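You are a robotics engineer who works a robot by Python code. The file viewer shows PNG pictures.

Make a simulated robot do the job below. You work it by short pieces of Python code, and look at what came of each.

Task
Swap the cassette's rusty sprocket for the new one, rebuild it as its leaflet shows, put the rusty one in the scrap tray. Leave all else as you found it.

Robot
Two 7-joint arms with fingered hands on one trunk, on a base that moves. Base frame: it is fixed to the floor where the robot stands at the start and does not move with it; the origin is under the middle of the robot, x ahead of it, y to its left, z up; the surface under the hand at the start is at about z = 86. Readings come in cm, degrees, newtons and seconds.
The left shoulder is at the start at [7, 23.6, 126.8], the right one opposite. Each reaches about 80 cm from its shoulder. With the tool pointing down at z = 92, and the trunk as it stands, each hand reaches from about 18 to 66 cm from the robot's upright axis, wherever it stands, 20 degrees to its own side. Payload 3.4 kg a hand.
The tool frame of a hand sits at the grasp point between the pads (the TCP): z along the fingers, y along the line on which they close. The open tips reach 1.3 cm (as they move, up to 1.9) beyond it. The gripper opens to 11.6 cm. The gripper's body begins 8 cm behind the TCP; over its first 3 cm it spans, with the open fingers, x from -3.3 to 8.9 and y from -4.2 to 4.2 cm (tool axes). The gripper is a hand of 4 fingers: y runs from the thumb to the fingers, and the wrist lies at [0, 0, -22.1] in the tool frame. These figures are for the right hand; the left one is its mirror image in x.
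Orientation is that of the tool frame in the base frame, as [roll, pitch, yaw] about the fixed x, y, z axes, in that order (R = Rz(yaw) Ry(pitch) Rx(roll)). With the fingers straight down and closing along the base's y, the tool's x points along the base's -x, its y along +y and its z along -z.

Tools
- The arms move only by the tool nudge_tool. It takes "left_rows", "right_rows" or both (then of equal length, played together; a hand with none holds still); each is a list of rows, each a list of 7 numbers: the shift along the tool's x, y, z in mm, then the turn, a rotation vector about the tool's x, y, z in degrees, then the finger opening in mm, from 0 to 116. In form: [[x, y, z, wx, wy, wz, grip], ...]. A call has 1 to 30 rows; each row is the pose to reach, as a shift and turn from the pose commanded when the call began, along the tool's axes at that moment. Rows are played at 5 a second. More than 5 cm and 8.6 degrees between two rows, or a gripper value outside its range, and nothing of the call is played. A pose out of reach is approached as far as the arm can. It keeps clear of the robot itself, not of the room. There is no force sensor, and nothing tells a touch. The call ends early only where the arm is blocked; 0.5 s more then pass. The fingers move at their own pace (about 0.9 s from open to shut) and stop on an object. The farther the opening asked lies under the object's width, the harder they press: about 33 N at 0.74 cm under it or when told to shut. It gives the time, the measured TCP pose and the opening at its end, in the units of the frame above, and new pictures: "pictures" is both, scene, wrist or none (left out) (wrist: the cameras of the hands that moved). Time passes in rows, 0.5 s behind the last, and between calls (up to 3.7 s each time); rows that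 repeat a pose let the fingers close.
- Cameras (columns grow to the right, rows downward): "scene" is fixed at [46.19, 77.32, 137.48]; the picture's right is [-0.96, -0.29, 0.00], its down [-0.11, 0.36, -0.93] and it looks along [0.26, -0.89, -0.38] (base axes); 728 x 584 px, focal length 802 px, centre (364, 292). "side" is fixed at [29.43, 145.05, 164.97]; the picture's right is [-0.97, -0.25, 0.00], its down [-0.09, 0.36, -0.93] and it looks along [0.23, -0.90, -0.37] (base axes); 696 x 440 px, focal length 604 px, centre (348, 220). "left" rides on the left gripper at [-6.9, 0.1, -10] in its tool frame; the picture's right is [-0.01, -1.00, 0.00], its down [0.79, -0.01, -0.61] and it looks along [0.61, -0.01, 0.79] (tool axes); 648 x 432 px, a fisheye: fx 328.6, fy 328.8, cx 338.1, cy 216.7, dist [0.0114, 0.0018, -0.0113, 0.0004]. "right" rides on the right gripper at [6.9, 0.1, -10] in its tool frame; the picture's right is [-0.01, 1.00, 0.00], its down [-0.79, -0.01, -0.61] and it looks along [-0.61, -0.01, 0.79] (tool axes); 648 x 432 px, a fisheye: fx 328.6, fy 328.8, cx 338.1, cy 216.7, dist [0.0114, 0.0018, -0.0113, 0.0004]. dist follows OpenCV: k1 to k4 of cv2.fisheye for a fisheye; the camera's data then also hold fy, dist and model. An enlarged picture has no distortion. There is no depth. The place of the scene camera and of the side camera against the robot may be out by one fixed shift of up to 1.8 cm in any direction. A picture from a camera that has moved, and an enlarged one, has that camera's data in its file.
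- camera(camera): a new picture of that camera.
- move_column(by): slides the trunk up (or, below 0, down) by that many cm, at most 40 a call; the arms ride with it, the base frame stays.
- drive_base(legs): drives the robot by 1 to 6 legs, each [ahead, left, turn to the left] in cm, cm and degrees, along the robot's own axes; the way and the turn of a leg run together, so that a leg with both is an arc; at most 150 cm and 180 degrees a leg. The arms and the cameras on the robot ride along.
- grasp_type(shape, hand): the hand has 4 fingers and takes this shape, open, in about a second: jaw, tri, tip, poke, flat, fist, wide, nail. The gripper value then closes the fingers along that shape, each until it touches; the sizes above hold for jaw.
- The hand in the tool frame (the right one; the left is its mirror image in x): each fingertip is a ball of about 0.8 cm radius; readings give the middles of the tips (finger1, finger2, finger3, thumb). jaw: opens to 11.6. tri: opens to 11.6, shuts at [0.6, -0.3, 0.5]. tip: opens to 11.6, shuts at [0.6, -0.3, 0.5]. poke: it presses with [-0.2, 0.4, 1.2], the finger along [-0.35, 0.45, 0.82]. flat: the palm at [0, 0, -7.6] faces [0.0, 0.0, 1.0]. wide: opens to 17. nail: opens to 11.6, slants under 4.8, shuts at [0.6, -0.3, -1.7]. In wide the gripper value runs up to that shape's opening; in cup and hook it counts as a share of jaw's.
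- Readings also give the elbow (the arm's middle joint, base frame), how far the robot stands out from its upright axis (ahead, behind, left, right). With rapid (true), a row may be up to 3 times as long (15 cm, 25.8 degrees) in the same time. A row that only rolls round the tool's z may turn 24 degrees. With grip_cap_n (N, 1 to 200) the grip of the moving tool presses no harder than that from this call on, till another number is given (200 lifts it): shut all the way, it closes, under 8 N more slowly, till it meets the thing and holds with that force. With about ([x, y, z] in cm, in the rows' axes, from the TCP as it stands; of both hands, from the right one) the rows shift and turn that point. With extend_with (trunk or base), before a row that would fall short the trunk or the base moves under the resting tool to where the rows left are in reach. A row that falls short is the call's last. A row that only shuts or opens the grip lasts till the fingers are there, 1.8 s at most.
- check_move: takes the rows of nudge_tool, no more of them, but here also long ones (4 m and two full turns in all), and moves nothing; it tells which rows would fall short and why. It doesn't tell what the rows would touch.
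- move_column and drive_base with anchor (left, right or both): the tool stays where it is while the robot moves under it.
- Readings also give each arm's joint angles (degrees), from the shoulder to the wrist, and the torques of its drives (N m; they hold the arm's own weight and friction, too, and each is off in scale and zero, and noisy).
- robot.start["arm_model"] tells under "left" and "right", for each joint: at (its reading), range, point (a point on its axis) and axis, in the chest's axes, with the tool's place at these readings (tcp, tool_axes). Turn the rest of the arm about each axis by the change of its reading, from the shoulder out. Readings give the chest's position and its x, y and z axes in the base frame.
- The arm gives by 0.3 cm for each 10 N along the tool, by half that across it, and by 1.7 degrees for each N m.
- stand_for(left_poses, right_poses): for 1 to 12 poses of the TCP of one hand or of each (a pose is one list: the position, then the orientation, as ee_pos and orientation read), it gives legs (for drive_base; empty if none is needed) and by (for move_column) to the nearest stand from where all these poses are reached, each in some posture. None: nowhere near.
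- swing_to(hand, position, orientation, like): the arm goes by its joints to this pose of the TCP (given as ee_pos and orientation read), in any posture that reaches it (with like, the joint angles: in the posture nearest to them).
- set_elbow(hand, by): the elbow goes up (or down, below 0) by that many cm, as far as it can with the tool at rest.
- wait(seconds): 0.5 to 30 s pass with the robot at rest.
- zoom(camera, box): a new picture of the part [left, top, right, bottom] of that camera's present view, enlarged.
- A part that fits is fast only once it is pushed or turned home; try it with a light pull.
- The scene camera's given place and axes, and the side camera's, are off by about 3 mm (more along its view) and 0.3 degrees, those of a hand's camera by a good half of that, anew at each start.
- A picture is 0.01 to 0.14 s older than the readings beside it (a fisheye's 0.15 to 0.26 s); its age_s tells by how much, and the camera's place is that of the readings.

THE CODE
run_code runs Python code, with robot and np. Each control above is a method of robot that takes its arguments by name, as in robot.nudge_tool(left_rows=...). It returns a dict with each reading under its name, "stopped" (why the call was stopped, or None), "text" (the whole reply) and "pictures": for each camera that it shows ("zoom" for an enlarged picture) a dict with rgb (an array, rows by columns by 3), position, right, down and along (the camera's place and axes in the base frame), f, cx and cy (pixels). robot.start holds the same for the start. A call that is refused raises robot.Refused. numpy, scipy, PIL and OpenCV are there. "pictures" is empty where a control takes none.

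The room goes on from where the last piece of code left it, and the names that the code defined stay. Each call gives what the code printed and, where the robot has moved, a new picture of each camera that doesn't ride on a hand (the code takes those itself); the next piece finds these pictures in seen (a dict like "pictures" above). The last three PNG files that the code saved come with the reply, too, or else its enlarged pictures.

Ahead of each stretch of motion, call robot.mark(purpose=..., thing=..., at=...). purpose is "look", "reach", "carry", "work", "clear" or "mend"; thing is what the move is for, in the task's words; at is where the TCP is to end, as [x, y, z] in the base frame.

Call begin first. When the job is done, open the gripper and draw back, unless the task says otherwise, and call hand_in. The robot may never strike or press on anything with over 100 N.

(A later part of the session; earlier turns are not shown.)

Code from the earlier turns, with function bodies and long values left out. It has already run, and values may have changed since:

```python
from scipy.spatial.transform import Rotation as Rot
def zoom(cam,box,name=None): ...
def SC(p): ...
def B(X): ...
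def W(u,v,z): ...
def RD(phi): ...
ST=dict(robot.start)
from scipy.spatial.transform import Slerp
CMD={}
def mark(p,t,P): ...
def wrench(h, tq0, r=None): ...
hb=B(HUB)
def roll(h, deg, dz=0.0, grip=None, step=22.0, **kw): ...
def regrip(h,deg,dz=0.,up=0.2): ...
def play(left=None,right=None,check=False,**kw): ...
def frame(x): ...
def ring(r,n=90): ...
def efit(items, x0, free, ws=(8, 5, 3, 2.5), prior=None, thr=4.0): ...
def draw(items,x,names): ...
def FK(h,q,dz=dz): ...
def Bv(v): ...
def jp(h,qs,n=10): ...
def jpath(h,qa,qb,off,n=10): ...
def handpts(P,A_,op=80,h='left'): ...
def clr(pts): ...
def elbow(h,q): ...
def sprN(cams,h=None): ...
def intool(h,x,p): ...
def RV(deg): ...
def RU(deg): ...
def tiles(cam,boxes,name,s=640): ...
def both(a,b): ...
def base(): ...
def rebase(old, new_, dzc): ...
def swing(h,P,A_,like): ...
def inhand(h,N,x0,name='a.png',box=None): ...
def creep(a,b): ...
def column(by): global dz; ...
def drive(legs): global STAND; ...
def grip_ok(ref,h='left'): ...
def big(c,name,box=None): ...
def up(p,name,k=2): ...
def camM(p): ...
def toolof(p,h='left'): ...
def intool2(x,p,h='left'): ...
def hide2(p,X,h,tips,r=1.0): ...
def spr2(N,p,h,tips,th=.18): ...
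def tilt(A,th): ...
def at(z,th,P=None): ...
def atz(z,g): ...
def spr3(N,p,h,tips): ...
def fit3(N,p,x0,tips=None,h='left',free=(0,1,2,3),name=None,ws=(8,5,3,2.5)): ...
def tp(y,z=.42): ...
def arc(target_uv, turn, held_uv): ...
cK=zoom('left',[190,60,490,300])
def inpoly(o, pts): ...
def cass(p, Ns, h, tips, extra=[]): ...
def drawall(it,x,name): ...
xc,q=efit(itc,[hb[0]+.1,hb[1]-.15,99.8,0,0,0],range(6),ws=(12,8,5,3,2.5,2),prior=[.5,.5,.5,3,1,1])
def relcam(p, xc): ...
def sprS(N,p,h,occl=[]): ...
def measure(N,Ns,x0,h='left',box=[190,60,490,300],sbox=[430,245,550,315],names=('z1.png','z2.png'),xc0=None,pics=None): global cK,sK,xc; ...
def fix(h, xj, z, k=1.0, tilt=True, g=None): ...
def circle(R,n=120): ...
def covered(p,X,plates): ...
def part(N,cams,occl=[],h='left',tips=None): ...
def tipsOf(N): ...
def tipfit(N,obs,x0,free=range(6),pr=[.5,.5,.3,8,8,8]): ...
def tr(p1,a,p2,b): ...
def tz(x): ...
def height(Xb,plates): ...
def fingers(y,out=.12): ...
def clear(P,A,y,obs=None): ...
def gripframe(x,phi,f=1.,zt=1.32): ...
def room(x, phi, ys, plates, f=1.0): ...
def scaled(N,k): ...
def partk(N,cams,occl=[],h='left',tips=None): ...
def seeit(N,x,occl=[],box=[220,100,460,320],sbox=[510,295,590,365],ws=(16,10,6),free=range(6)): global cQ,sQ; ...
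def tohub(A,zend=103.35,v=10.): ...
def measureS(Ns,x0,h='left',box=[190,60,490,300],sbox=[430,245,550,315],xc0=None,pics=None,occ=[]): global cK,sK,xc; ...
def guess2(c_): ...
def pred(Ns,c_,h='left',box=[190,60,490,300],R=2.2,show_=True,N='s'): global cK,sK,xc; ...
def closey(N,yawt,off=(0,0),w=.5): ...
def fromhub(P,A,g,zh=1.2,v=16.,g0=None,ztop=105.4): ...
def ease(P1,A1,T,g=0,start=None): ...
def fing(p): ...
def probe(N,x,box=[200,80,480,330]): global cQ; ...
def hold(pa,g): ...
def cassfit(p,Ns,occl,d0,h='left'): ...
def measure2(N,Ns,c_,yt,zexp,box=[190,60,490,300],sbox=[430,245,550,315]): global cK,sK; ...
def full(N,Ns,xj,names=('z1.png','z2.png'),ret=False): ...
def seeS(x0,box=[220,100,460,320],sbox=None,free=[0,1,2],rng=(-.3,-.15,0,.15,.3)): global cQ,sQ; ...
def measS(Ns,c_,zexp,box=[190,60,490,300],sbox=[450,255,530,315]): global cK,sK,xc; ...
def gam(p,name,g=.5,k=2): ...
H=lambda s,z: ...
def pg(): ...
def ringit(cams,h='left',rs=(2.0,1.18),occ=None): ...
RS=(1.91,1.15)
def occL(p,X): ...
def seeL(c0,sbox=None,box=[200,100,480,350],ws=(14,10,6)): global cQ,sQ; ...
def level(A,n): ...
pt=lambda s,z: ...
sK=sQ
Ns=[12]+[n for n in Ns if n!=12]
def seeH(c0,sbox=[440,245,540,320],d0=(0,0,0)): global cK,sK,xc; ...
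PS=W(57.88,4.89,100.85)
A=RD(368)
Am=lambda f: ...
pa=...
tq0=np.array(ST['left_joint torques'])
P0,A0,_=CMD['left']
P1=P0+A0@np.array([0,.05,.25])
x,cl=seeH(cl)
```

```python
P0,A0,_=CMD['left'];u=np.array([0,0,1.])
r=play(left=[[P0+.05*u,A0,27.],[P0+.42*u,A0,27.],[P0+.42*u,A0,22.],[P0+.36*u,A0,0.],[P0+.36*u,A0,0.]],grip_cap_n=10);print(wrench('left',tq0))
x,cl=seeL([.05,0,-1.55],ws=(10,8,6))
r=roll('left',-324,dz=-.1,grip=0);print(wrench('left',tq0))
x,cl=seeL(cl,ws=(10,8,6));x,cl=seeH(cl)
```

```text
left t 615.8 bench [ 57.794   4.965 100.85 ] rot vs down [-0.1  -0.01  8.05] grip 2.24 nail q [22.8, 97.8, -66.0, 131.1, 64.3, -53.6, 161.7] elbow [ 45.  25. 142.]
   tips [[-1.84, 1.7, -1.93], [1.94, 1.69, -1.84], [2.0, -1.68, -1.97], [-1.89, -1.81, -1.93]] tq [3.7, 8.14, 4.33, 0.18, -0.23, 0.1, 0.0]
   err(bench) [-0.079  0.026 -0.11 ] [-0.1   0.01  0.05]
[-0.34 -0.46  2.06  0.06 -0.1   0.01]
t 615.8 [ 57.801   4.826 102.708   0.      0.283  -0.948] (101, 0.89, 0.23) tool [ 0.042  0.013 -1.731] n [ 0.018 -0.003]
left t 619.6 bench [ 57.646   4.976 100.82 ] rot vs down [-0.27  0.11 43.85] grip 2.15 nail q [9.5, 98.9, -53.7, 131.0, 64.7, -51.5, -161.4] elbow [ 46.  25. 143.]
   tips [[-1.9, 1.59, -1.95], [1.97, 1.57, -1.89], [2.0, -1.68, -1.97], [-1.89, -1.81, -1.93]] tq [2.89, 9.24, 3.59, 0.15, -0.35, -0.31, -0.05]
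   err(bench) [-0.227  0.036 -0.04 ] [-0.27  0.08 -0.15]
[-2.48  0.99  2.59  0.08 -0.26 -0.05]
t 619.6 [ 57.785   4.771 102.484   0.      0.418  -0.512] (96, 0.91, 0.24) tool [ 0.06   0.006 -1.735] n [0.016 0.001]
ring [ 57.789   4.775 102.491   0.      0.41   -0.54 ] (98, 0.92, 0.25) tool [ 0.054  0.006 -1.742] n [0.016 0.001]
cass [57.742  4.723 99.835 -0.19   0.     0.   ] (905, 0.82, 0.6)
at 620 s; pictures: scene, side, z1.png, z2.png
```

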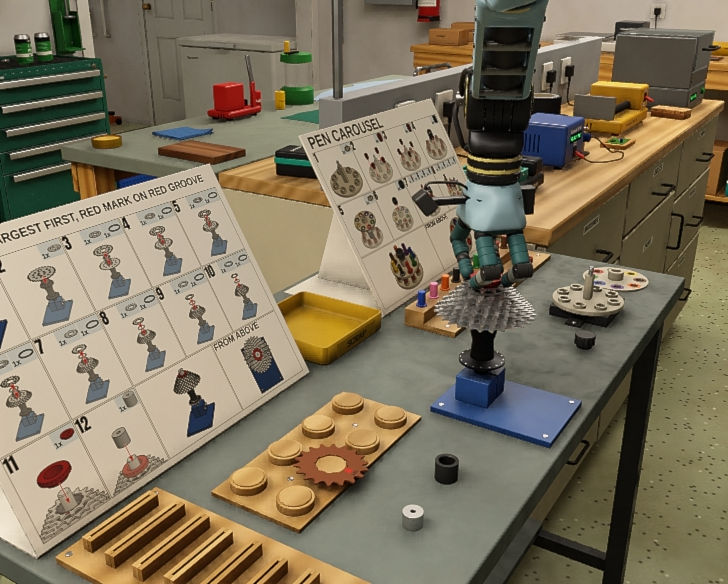

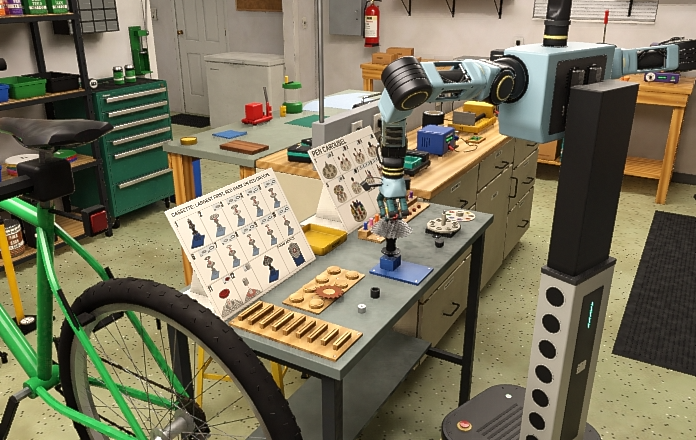

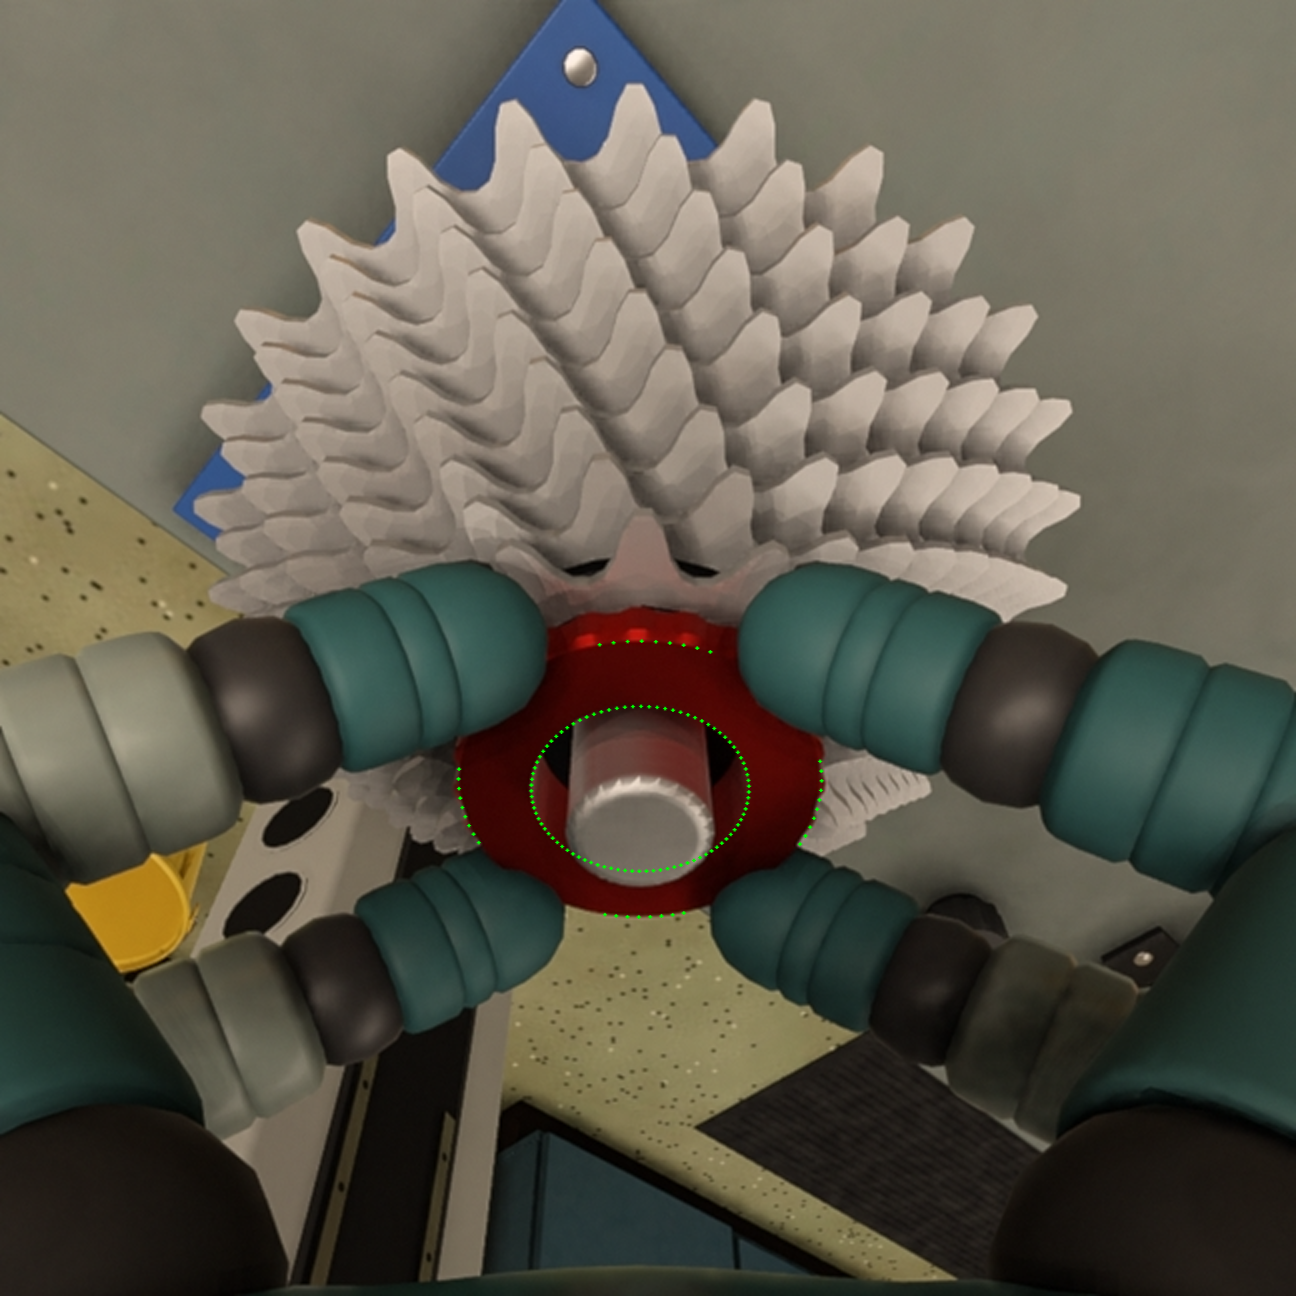

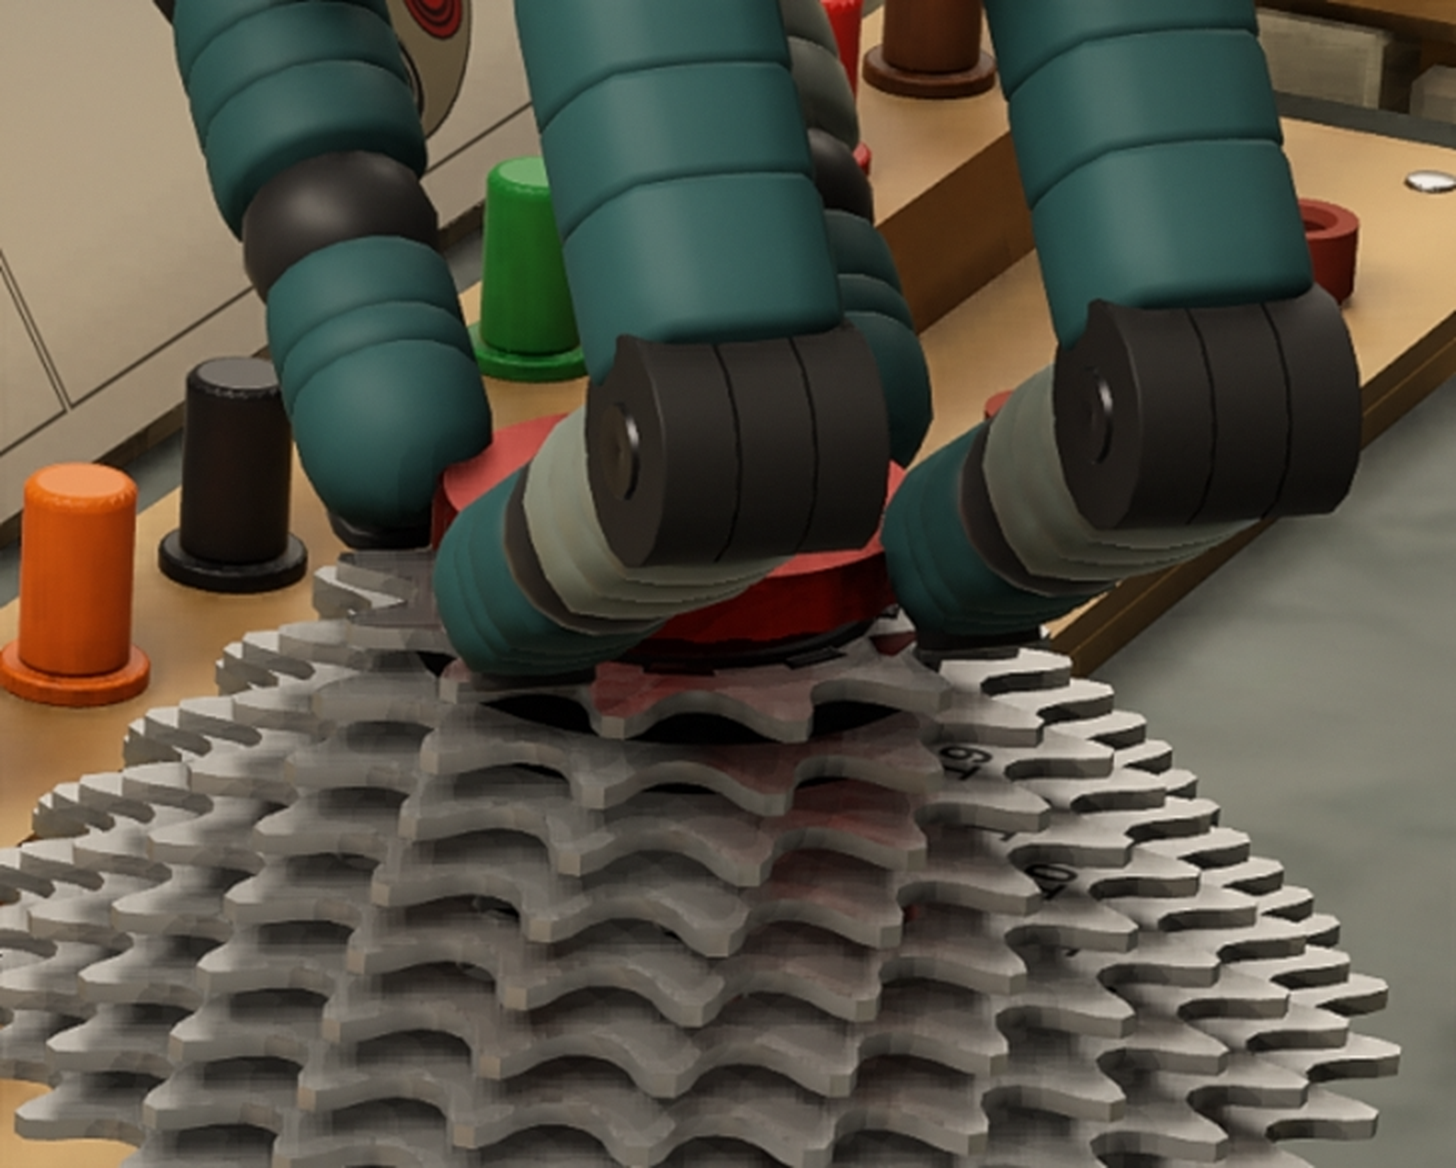

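```python
def ringz(z0,box=[450,255,530,315]):
    global sK
    sK=SC(zoom('scene',box));it=ringit([sK],rs=RS,occ=occL)
    x,q=efit(it,[hb[0],hb[1],z0,0,0,0],[2],ws=(12,8,5,3));print('ring top by scene %.3f'%x[2],q);draw(it,x,['z2.png']);return x[2]
ringz(102.47)
mark('work','lockring',CMD['left'][0])
regrip('left',324,dz=.08,up=.2);zr=ringz(102.47)
r=roll('left',-324,dz=-.09,grip=0);print(wrench('left',tq0));zr=ringz(zr-.09)
x,cl=seeL(cl+[0,0,.09],ws=(10,8,6));x,cl=seeH(cl);zr=ringz(zr)
```

```text
ring top by scene 102.470 (1, 1.0, 0.0)
left t 624.2 bench [ 57.794   4.778 101.   ] rot vs down [-0.21  0.19  8.05] grip 3.1 nail q [20.2, 98.4, -63.2, 131.2, 65.2, -53.1, 161.3] elbow [ 45.  25. 142.]
   tips [[-1.85, 2.46, -1.64], [1.85, 2.31, -1.8], [1.88, -2.35, -1.76], [-1.87, -2.33, -1.78]] tq [3.03, 8.71, 3.76, -0.31, -0.06, 0.03, 0.02]
   err(bench) [-0.079 -0.161 -0.06 ] [-0.17  0.22  0.05]
left t 625.9 bench [ 57.763   4.853 100.97 ] rot vs down [-0.21  0.19  8.15] grip 2.22 nail q [20.1, 98.1, -63.3, 131.0, 65.0, -53.1, 161.4] elbow [ 45.  25. 142.]
   tips [[-1.87, 1.71, -1.91], [1.89, 1.71, -1.94], [1.88, -1.73, -1.92], [-1.78, -1.65, -1.92]] tq [2.92, 7.74, 3.93, -0.45, -0.23, -0.02, -0.01]
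ring top by scene 102.470 (31, 1.0, 0.01)
left t 629.7 bench [ 57.722   4.852 100.96 ] rot vs down [-0.08  0.19 43.55] grip 2.22 nail q [11.4, 98.6, -55.5, 130.8, 64.8, -52.0, -162.0] elbow [ 45.  25. 143.]
   tips [[-1.87, 1.71, -1.91], [1.9, 1.73, -1.84], [1.88, -1.73, -1.92], [-1.92, -1.76, -1.85]] tq [2.02, 8.18, 2.8, -0.24, -0.07, -0.17, -0.06]
   err(bench) [-0.151 -0.088  0.11 ] [-0.09  0.18 -0.45]
[-2.13  0.38 -2.13 -0.05 -0.13 -0.04]
ring top by scene 102.379 (3, 1.0, 0.08)
t 629.7 [ 57.731   4.777 102.409   0.      0.138  -0.693] (97, 0.9, 0.27) tool [ 0.085  0.006 -1.505] n [0.014 0.009]
ring [ 57.734   4.781 102.412   0.      0.122  -0.752] (105, 0.9, 0.24) tool [ 0.081  0.006 -1.508] n [0.014 0.01 ]
cass [57.692  4.737 99.891 -0.471  0.     0.   ] (920, 0.82, 0.61)
ring top by scene 102.379 (3, 1.0, 0.08)
at 630 s; pictures: scene, side, z1.png, z2.png
```

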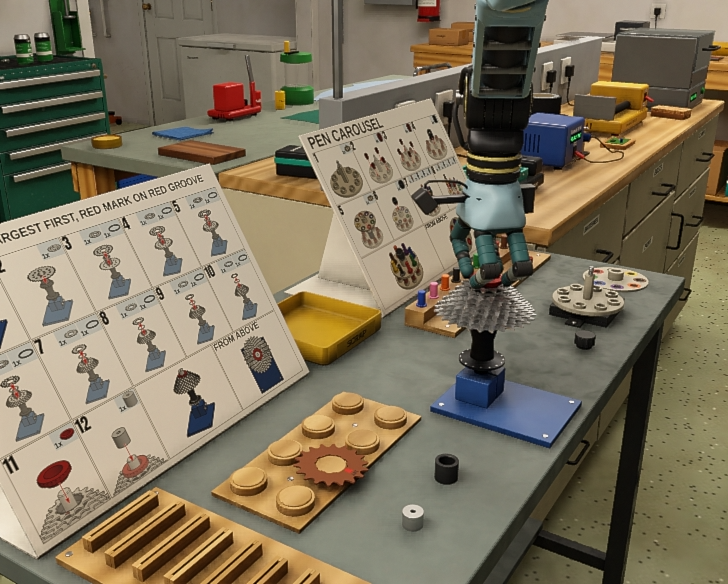

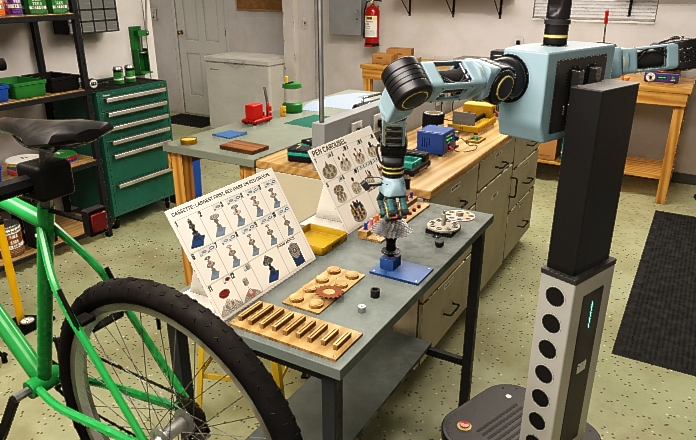

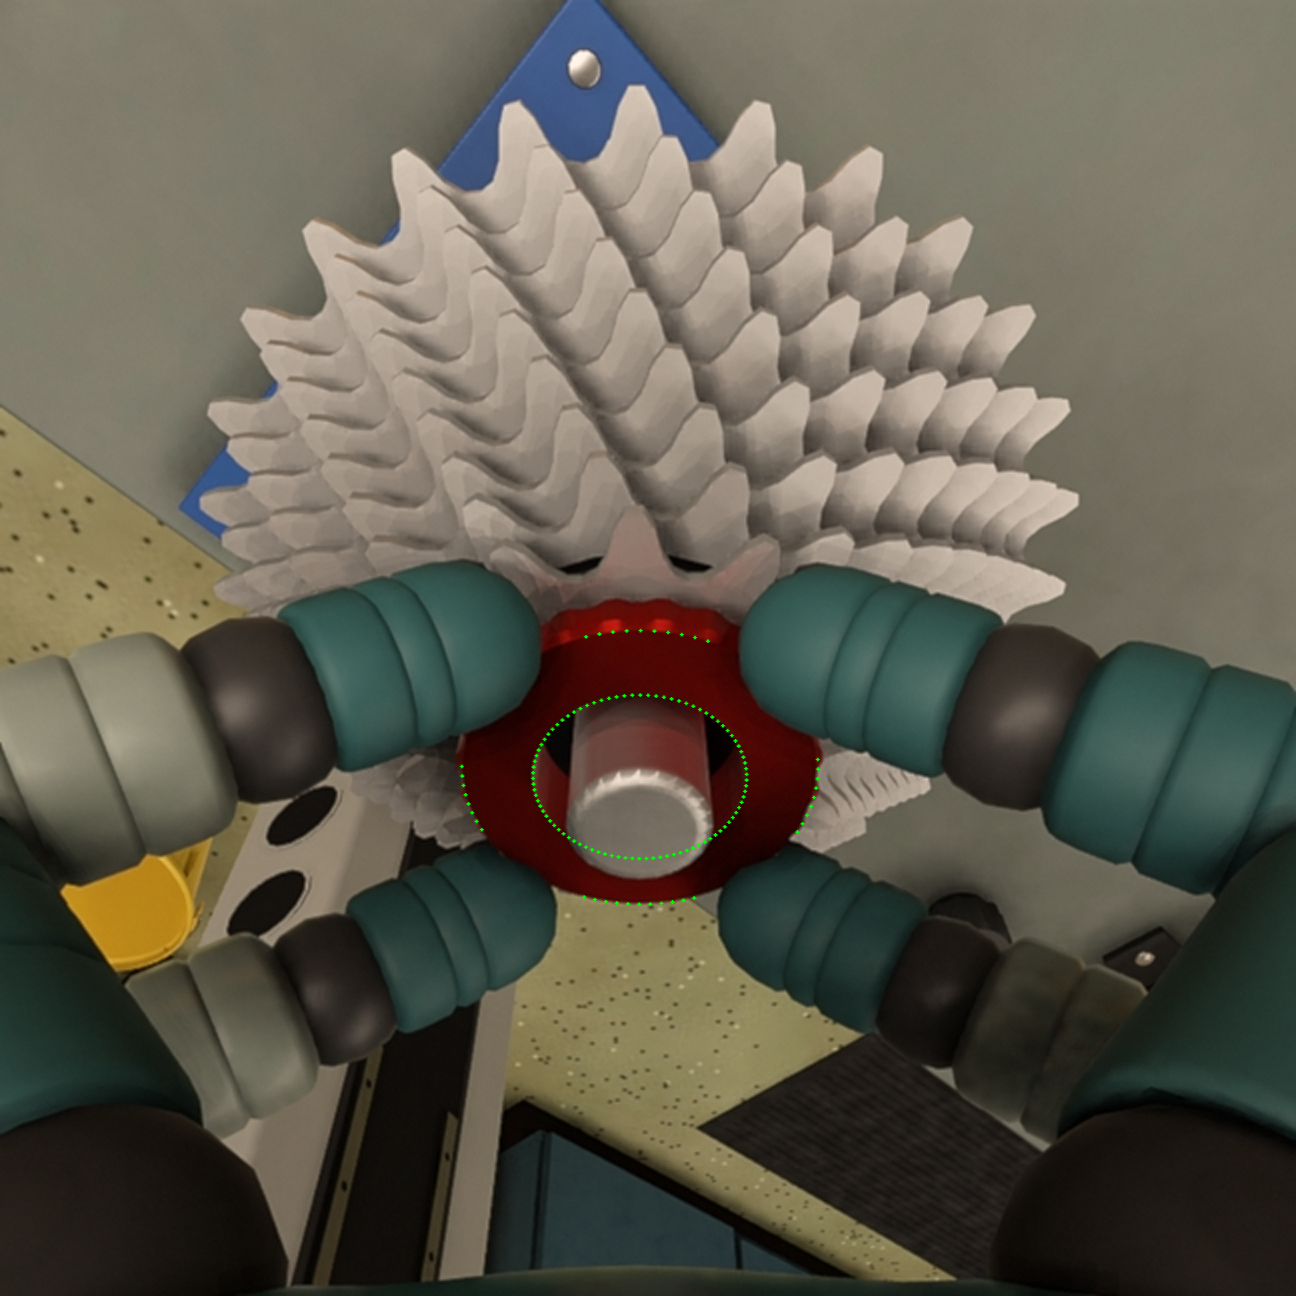

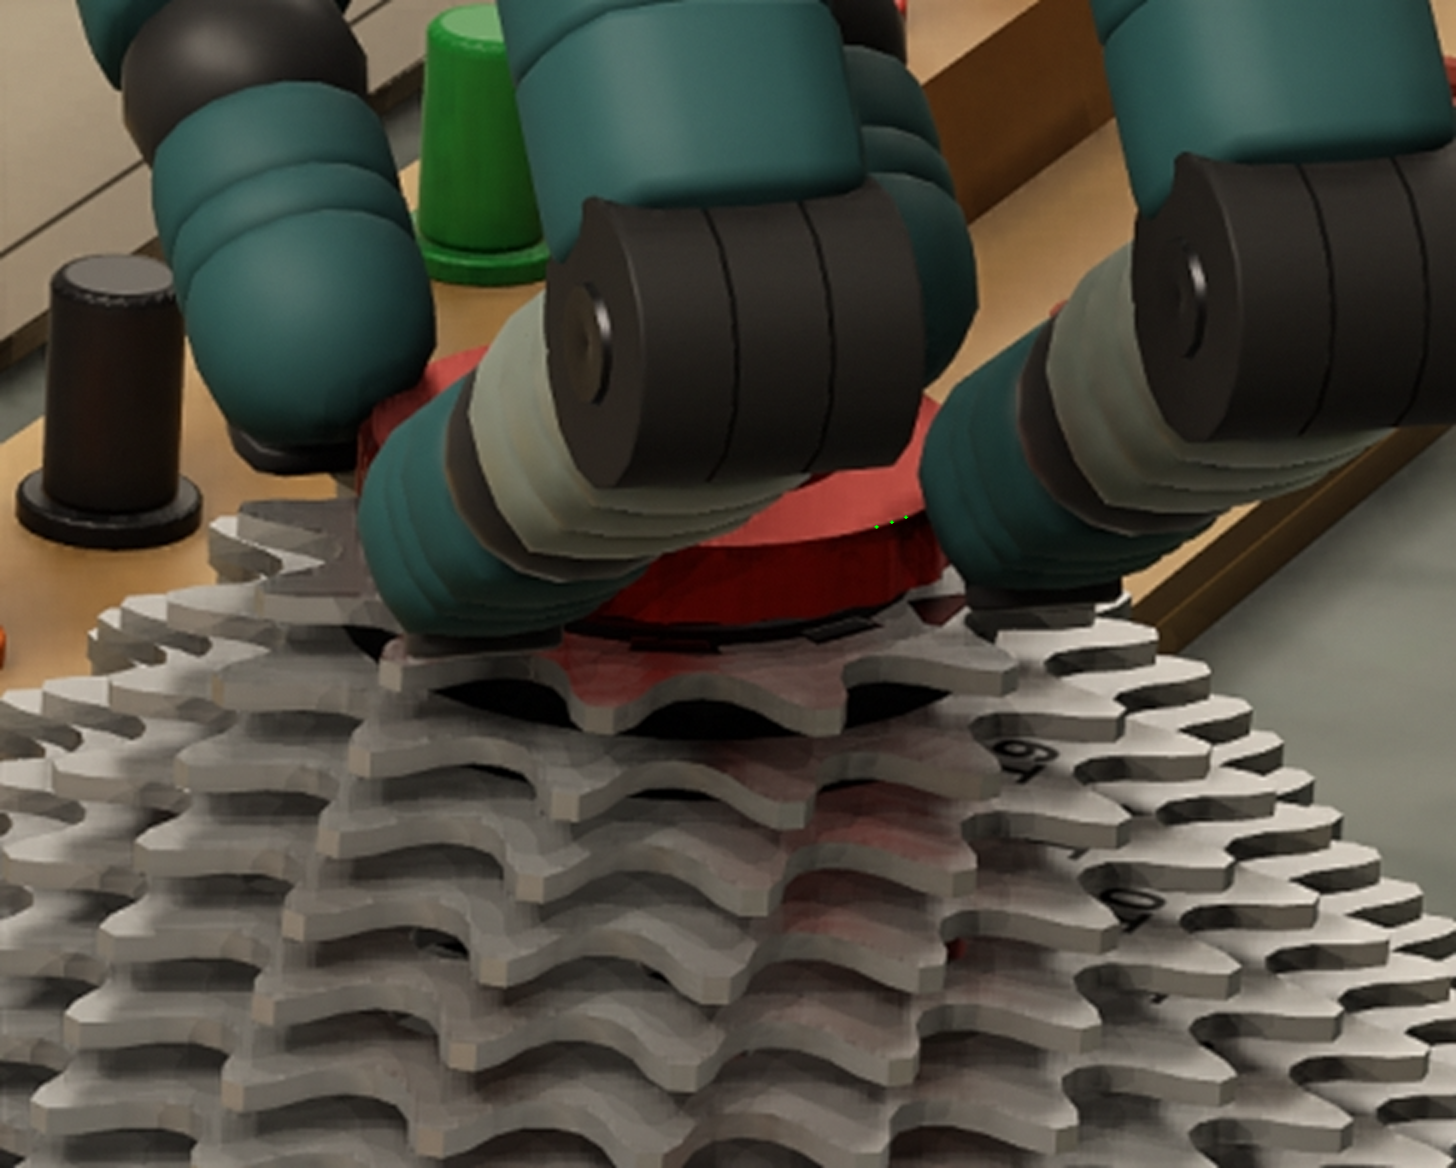

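```python
regrip('left',324,dz=.08,up=.2)
for z in (102.3,102.45): zr=ringz(z)
r=roll('left',-324,dz=-.09,grip=0);print(wrench('left',tq0))
x,cl=seeL(cl+[0,0,.09],ws=(10,8,6));x,cl=seeH(cl);zr=ringz(zr-.09)
```

```text
left t 634.2 bench [ 57.817   4.847 101.13 ] rot vs down [-0.21  0.19  8.15] grip 3.07 nail q [20.7, 98.1, -64.1, 130.9, 64.8, -53.0, 161.5] elbow [ 45.  25. 142.]
   tips [[-1.9, 2.28, -1.75], [1.87, 2.35, -1.68], [1.94, -2.24, -1.82], [-1.82, -2.47, -1.75]] tq [3.15, 8.07, 3.95, 0.22, -0.2, -0.2, 0.02]
   err(bench) [-0.056 -0.093  0.08 ] [-0.17  0.22  0.15]
left t 636.1 bench [ 57.801   4.905 101.1  ] rot vs down [-0.21  0.09  8.05] grip 1.99 nail q [20.8, 98.1, -64.0, 131.0, 64.9, -53.2, 161.4] elbow [ 45.  25. 142.]
   tips [[-1.84, 1.59, -1.97], [1.89, 1.61, -1.9], [1.93, -1.75, -1.9], [-1.93, -1.73, -1.82]] tq [2.3, 6.79, 2.39, -0.38, -0.07, 0.22, -0.06]
ring top by scene 102.374 (35, 1.0, 0.24)
ring top by scene 102.374 (35, 1.0, 0.23)
left t 639.9 bench [ 57.767   4.916 100.94 ] rot vs down [ 0.19  0.08 44.05] grip 1.91 nail q [11.0, 98.9, -54.7, 131.2, 65.0, -52.4, -161.3] elbow [ 46.  25. 143.]
   tips [[-1.84, 1.59, -1.97], [1.89, 1.61, -1.9], [1.94, -1.61, -1.89], [-1.87, -1.71, -1.89]] tq [1.62, 8.7, 2.6, -1.13, -0.14, -0.11, -0.03]
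   err(bench) [-0.106 -0.024  0.1  ] [0.18 0.1  0.05]
[-1.62  1.83 -4.3  -0.22 -0.15 -0.  ]
t 639.9 [ 57.724   4.831 102.331   0.      0.118  -0.775] (86, 0.93, 0.25) tool [ 0.074  0.028 -1.278] n [0.01  0.015]
ring [ 57.727   4.838 102.342   0.      0.098  -0.762] (87, 0.93, 0.22) tool [ 0.066  0.032 -1.289] n [0.01  0.015]
cass [57.684  4.789 99.894 -0.313  0.     0.   ] (943, 0.79, 0.59)
ring top by scene 102.279 (5, 1.0, 0.25)
at 640 s; pictures: scene, side, z1.png, z2.png
```

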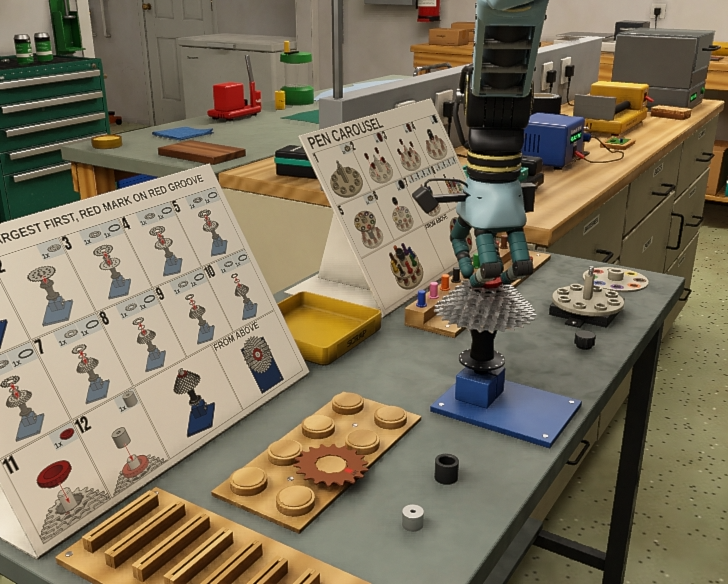

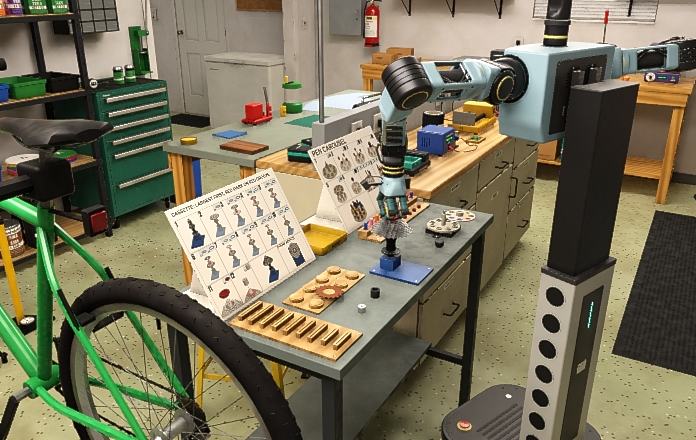

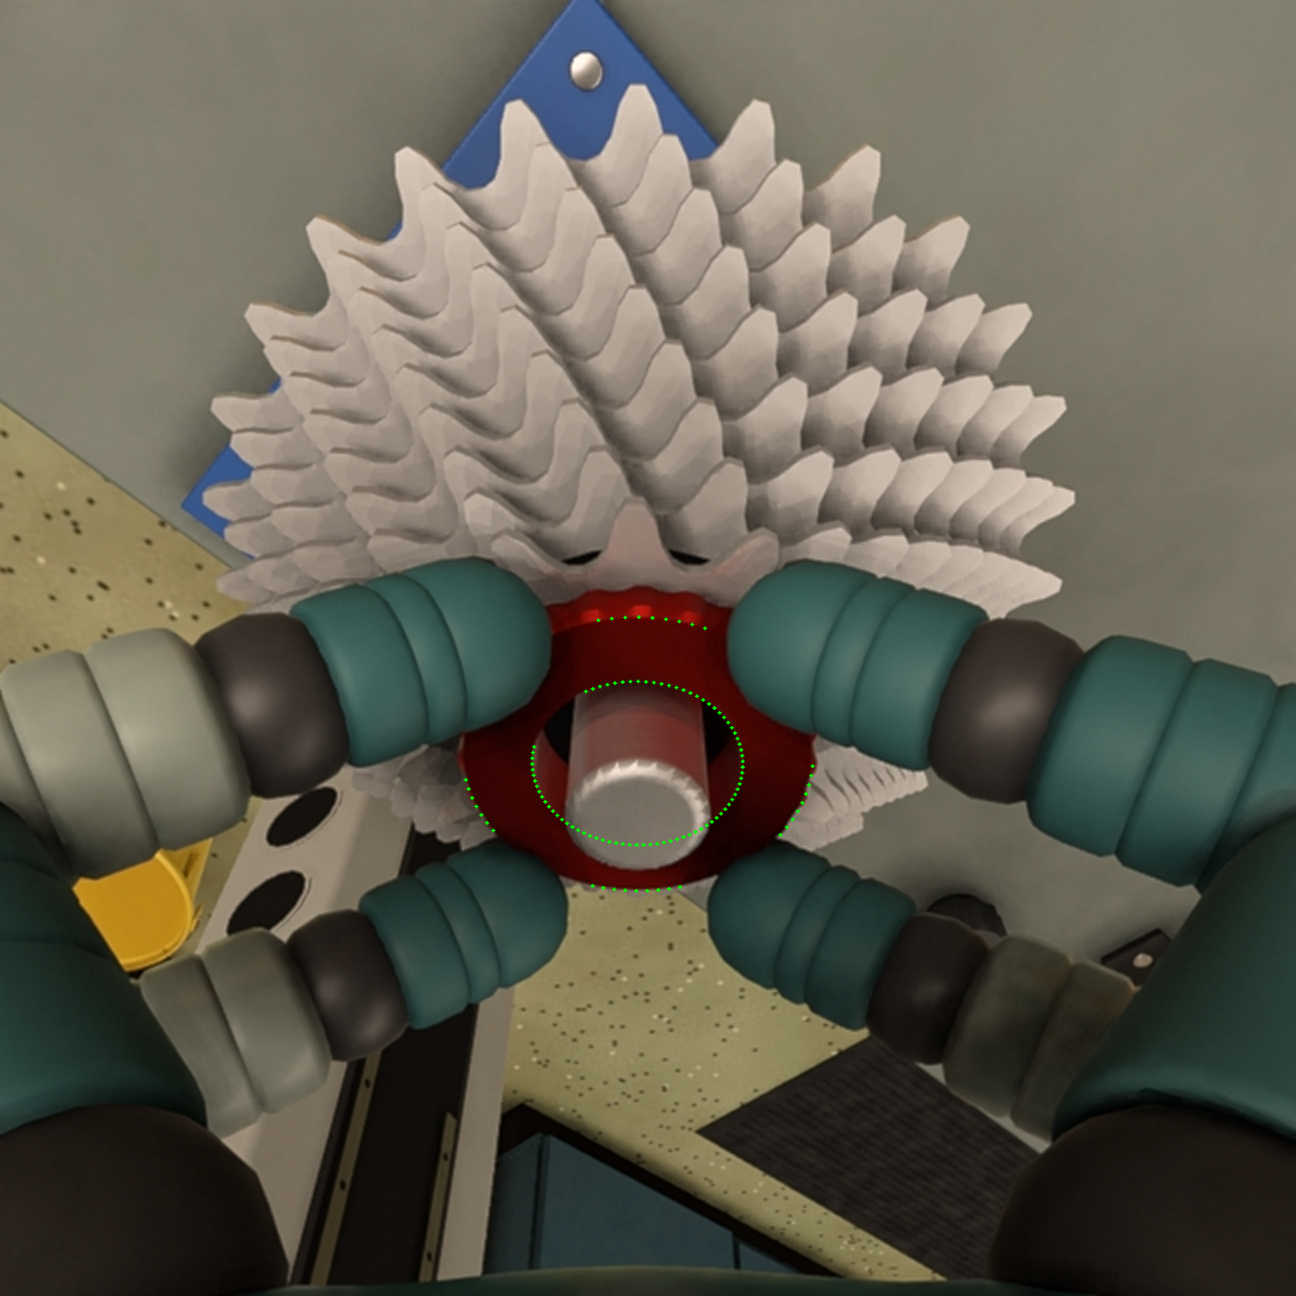

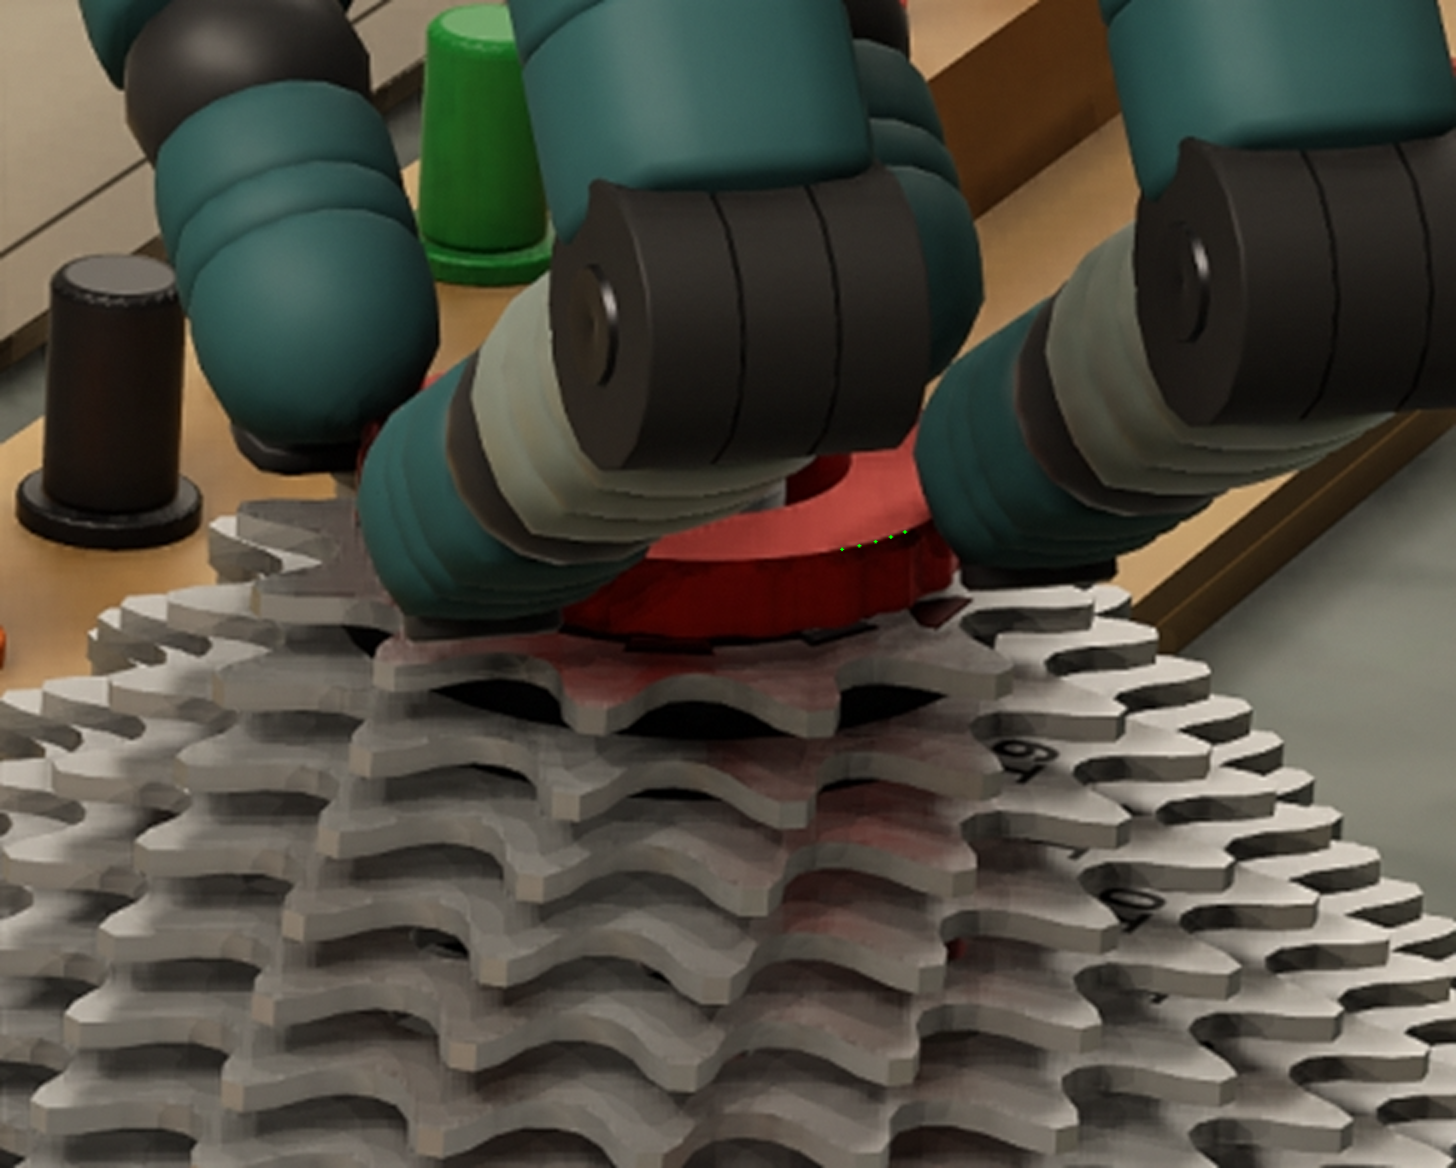

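```python
regrip('left',324,dz=-.06,up=.15);zr=ringz(102.28)
x,cl=seeL([.07,0,-1.45],ws=(10,8,6))
r=roll('left',-324,dz=-.05,grip=0);print(wrench('left',tq0))
x,cl=seeL(cl+[0,0,.05],ws=(10,8,6));x,cl=seeH(cl);zr=ringz(zr-.09)
```

```text
left t 645.1 bench [ 57.859   4.921 100.99 ] rot vs down [-0.12  0.29  7.95] grip 3.13 nail q [20.5, 98.0, -63.6, 131.0, 64.8, -53.5, 161.5] elbow [ 45.  25. 142.]
   tips [[-1.9, 2.44, -1.74], [1.91, 2.36, -1.79], [1.92, -2.29, -1.84], [-1.89, -2.25, -1.78]] tq [2.96, 8.2, 4.16, 0.02, -0.29, -0.17, -0.01]
   err(bench) [-0.014 -0.019  0.   ] [-0.06  0.31 -0.05]
left t 646.5 bench [ 57.797   4.956 100.97 ] rot vs down [0.1  0.01 7.75] grip 2.08 nail q [20.5, 98.1, -63.6, 131.1, 64.7, -53.5, 161.3] elbow [ 45.  25. 142.]
   tips [[-1.9, 1.55, -1.98], [1.96, 1.6, -2.0], [1.88, -1.69, -1.95], [-1.88, -1.74, -1.88]] tq [0.94, 7.5, 1.88, -0.59, 0.09, 0.02, -0.02]
ring top by scene 102.277 (36, 1.0, 0.0)
t 646.5 [ 57.858   4.804 102.383   0.      0.007  -0.933] (86, 0.88, 0.24) tool [ 0.054  0.007 -1.325] n [0.019 0.005]
left t 650.3 bench [ 57.699   4.897 101.05 ] rot vs down [ 0.09  0.04 47.95] grip 2.07 nail q [13.5, 97.7, -57.6, 130.3, 64.2, -52.5, -157.8] elbow [ 45.  25. 143.]
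   tips [[-1.94, 1.57, -1.93], [1.96, 1.6, -2.0], [1.85, -1.66, -1.89], [-1.88, -1.74, -1.88]] tq [2.41, 8.82, 2.91, 0.4, -2.0, -0.44, -2.32]
   err(bench) [-0.174 -0.042  0.32 ] [0.09 0.05 3.95]
[-1.7   2.73 -2.86  0.09 -0.3  -2.19]
t 650.3 [ 57.843   4.704 102.111   0.     -0.093  -0.681] (94, 0.89, 0.25) tool [ 0.073  0.009 -1.299] n [0.007 0.014]
ring [ 57.842   4.704 102.111   0.      0.036  -0.594] (94, 0.91, 0.23) tool [ 0.074  0.01  -1.299] n [0.008 0.011]
cass [57.814  4.666 99.77   0.465  0.     0.   ] (940, 0.82, 0.59)
ring top by scene 102.198 (7, 0.86, 0.21)
at 650 s; pictures: scene, side, z1.png, z2.png
```

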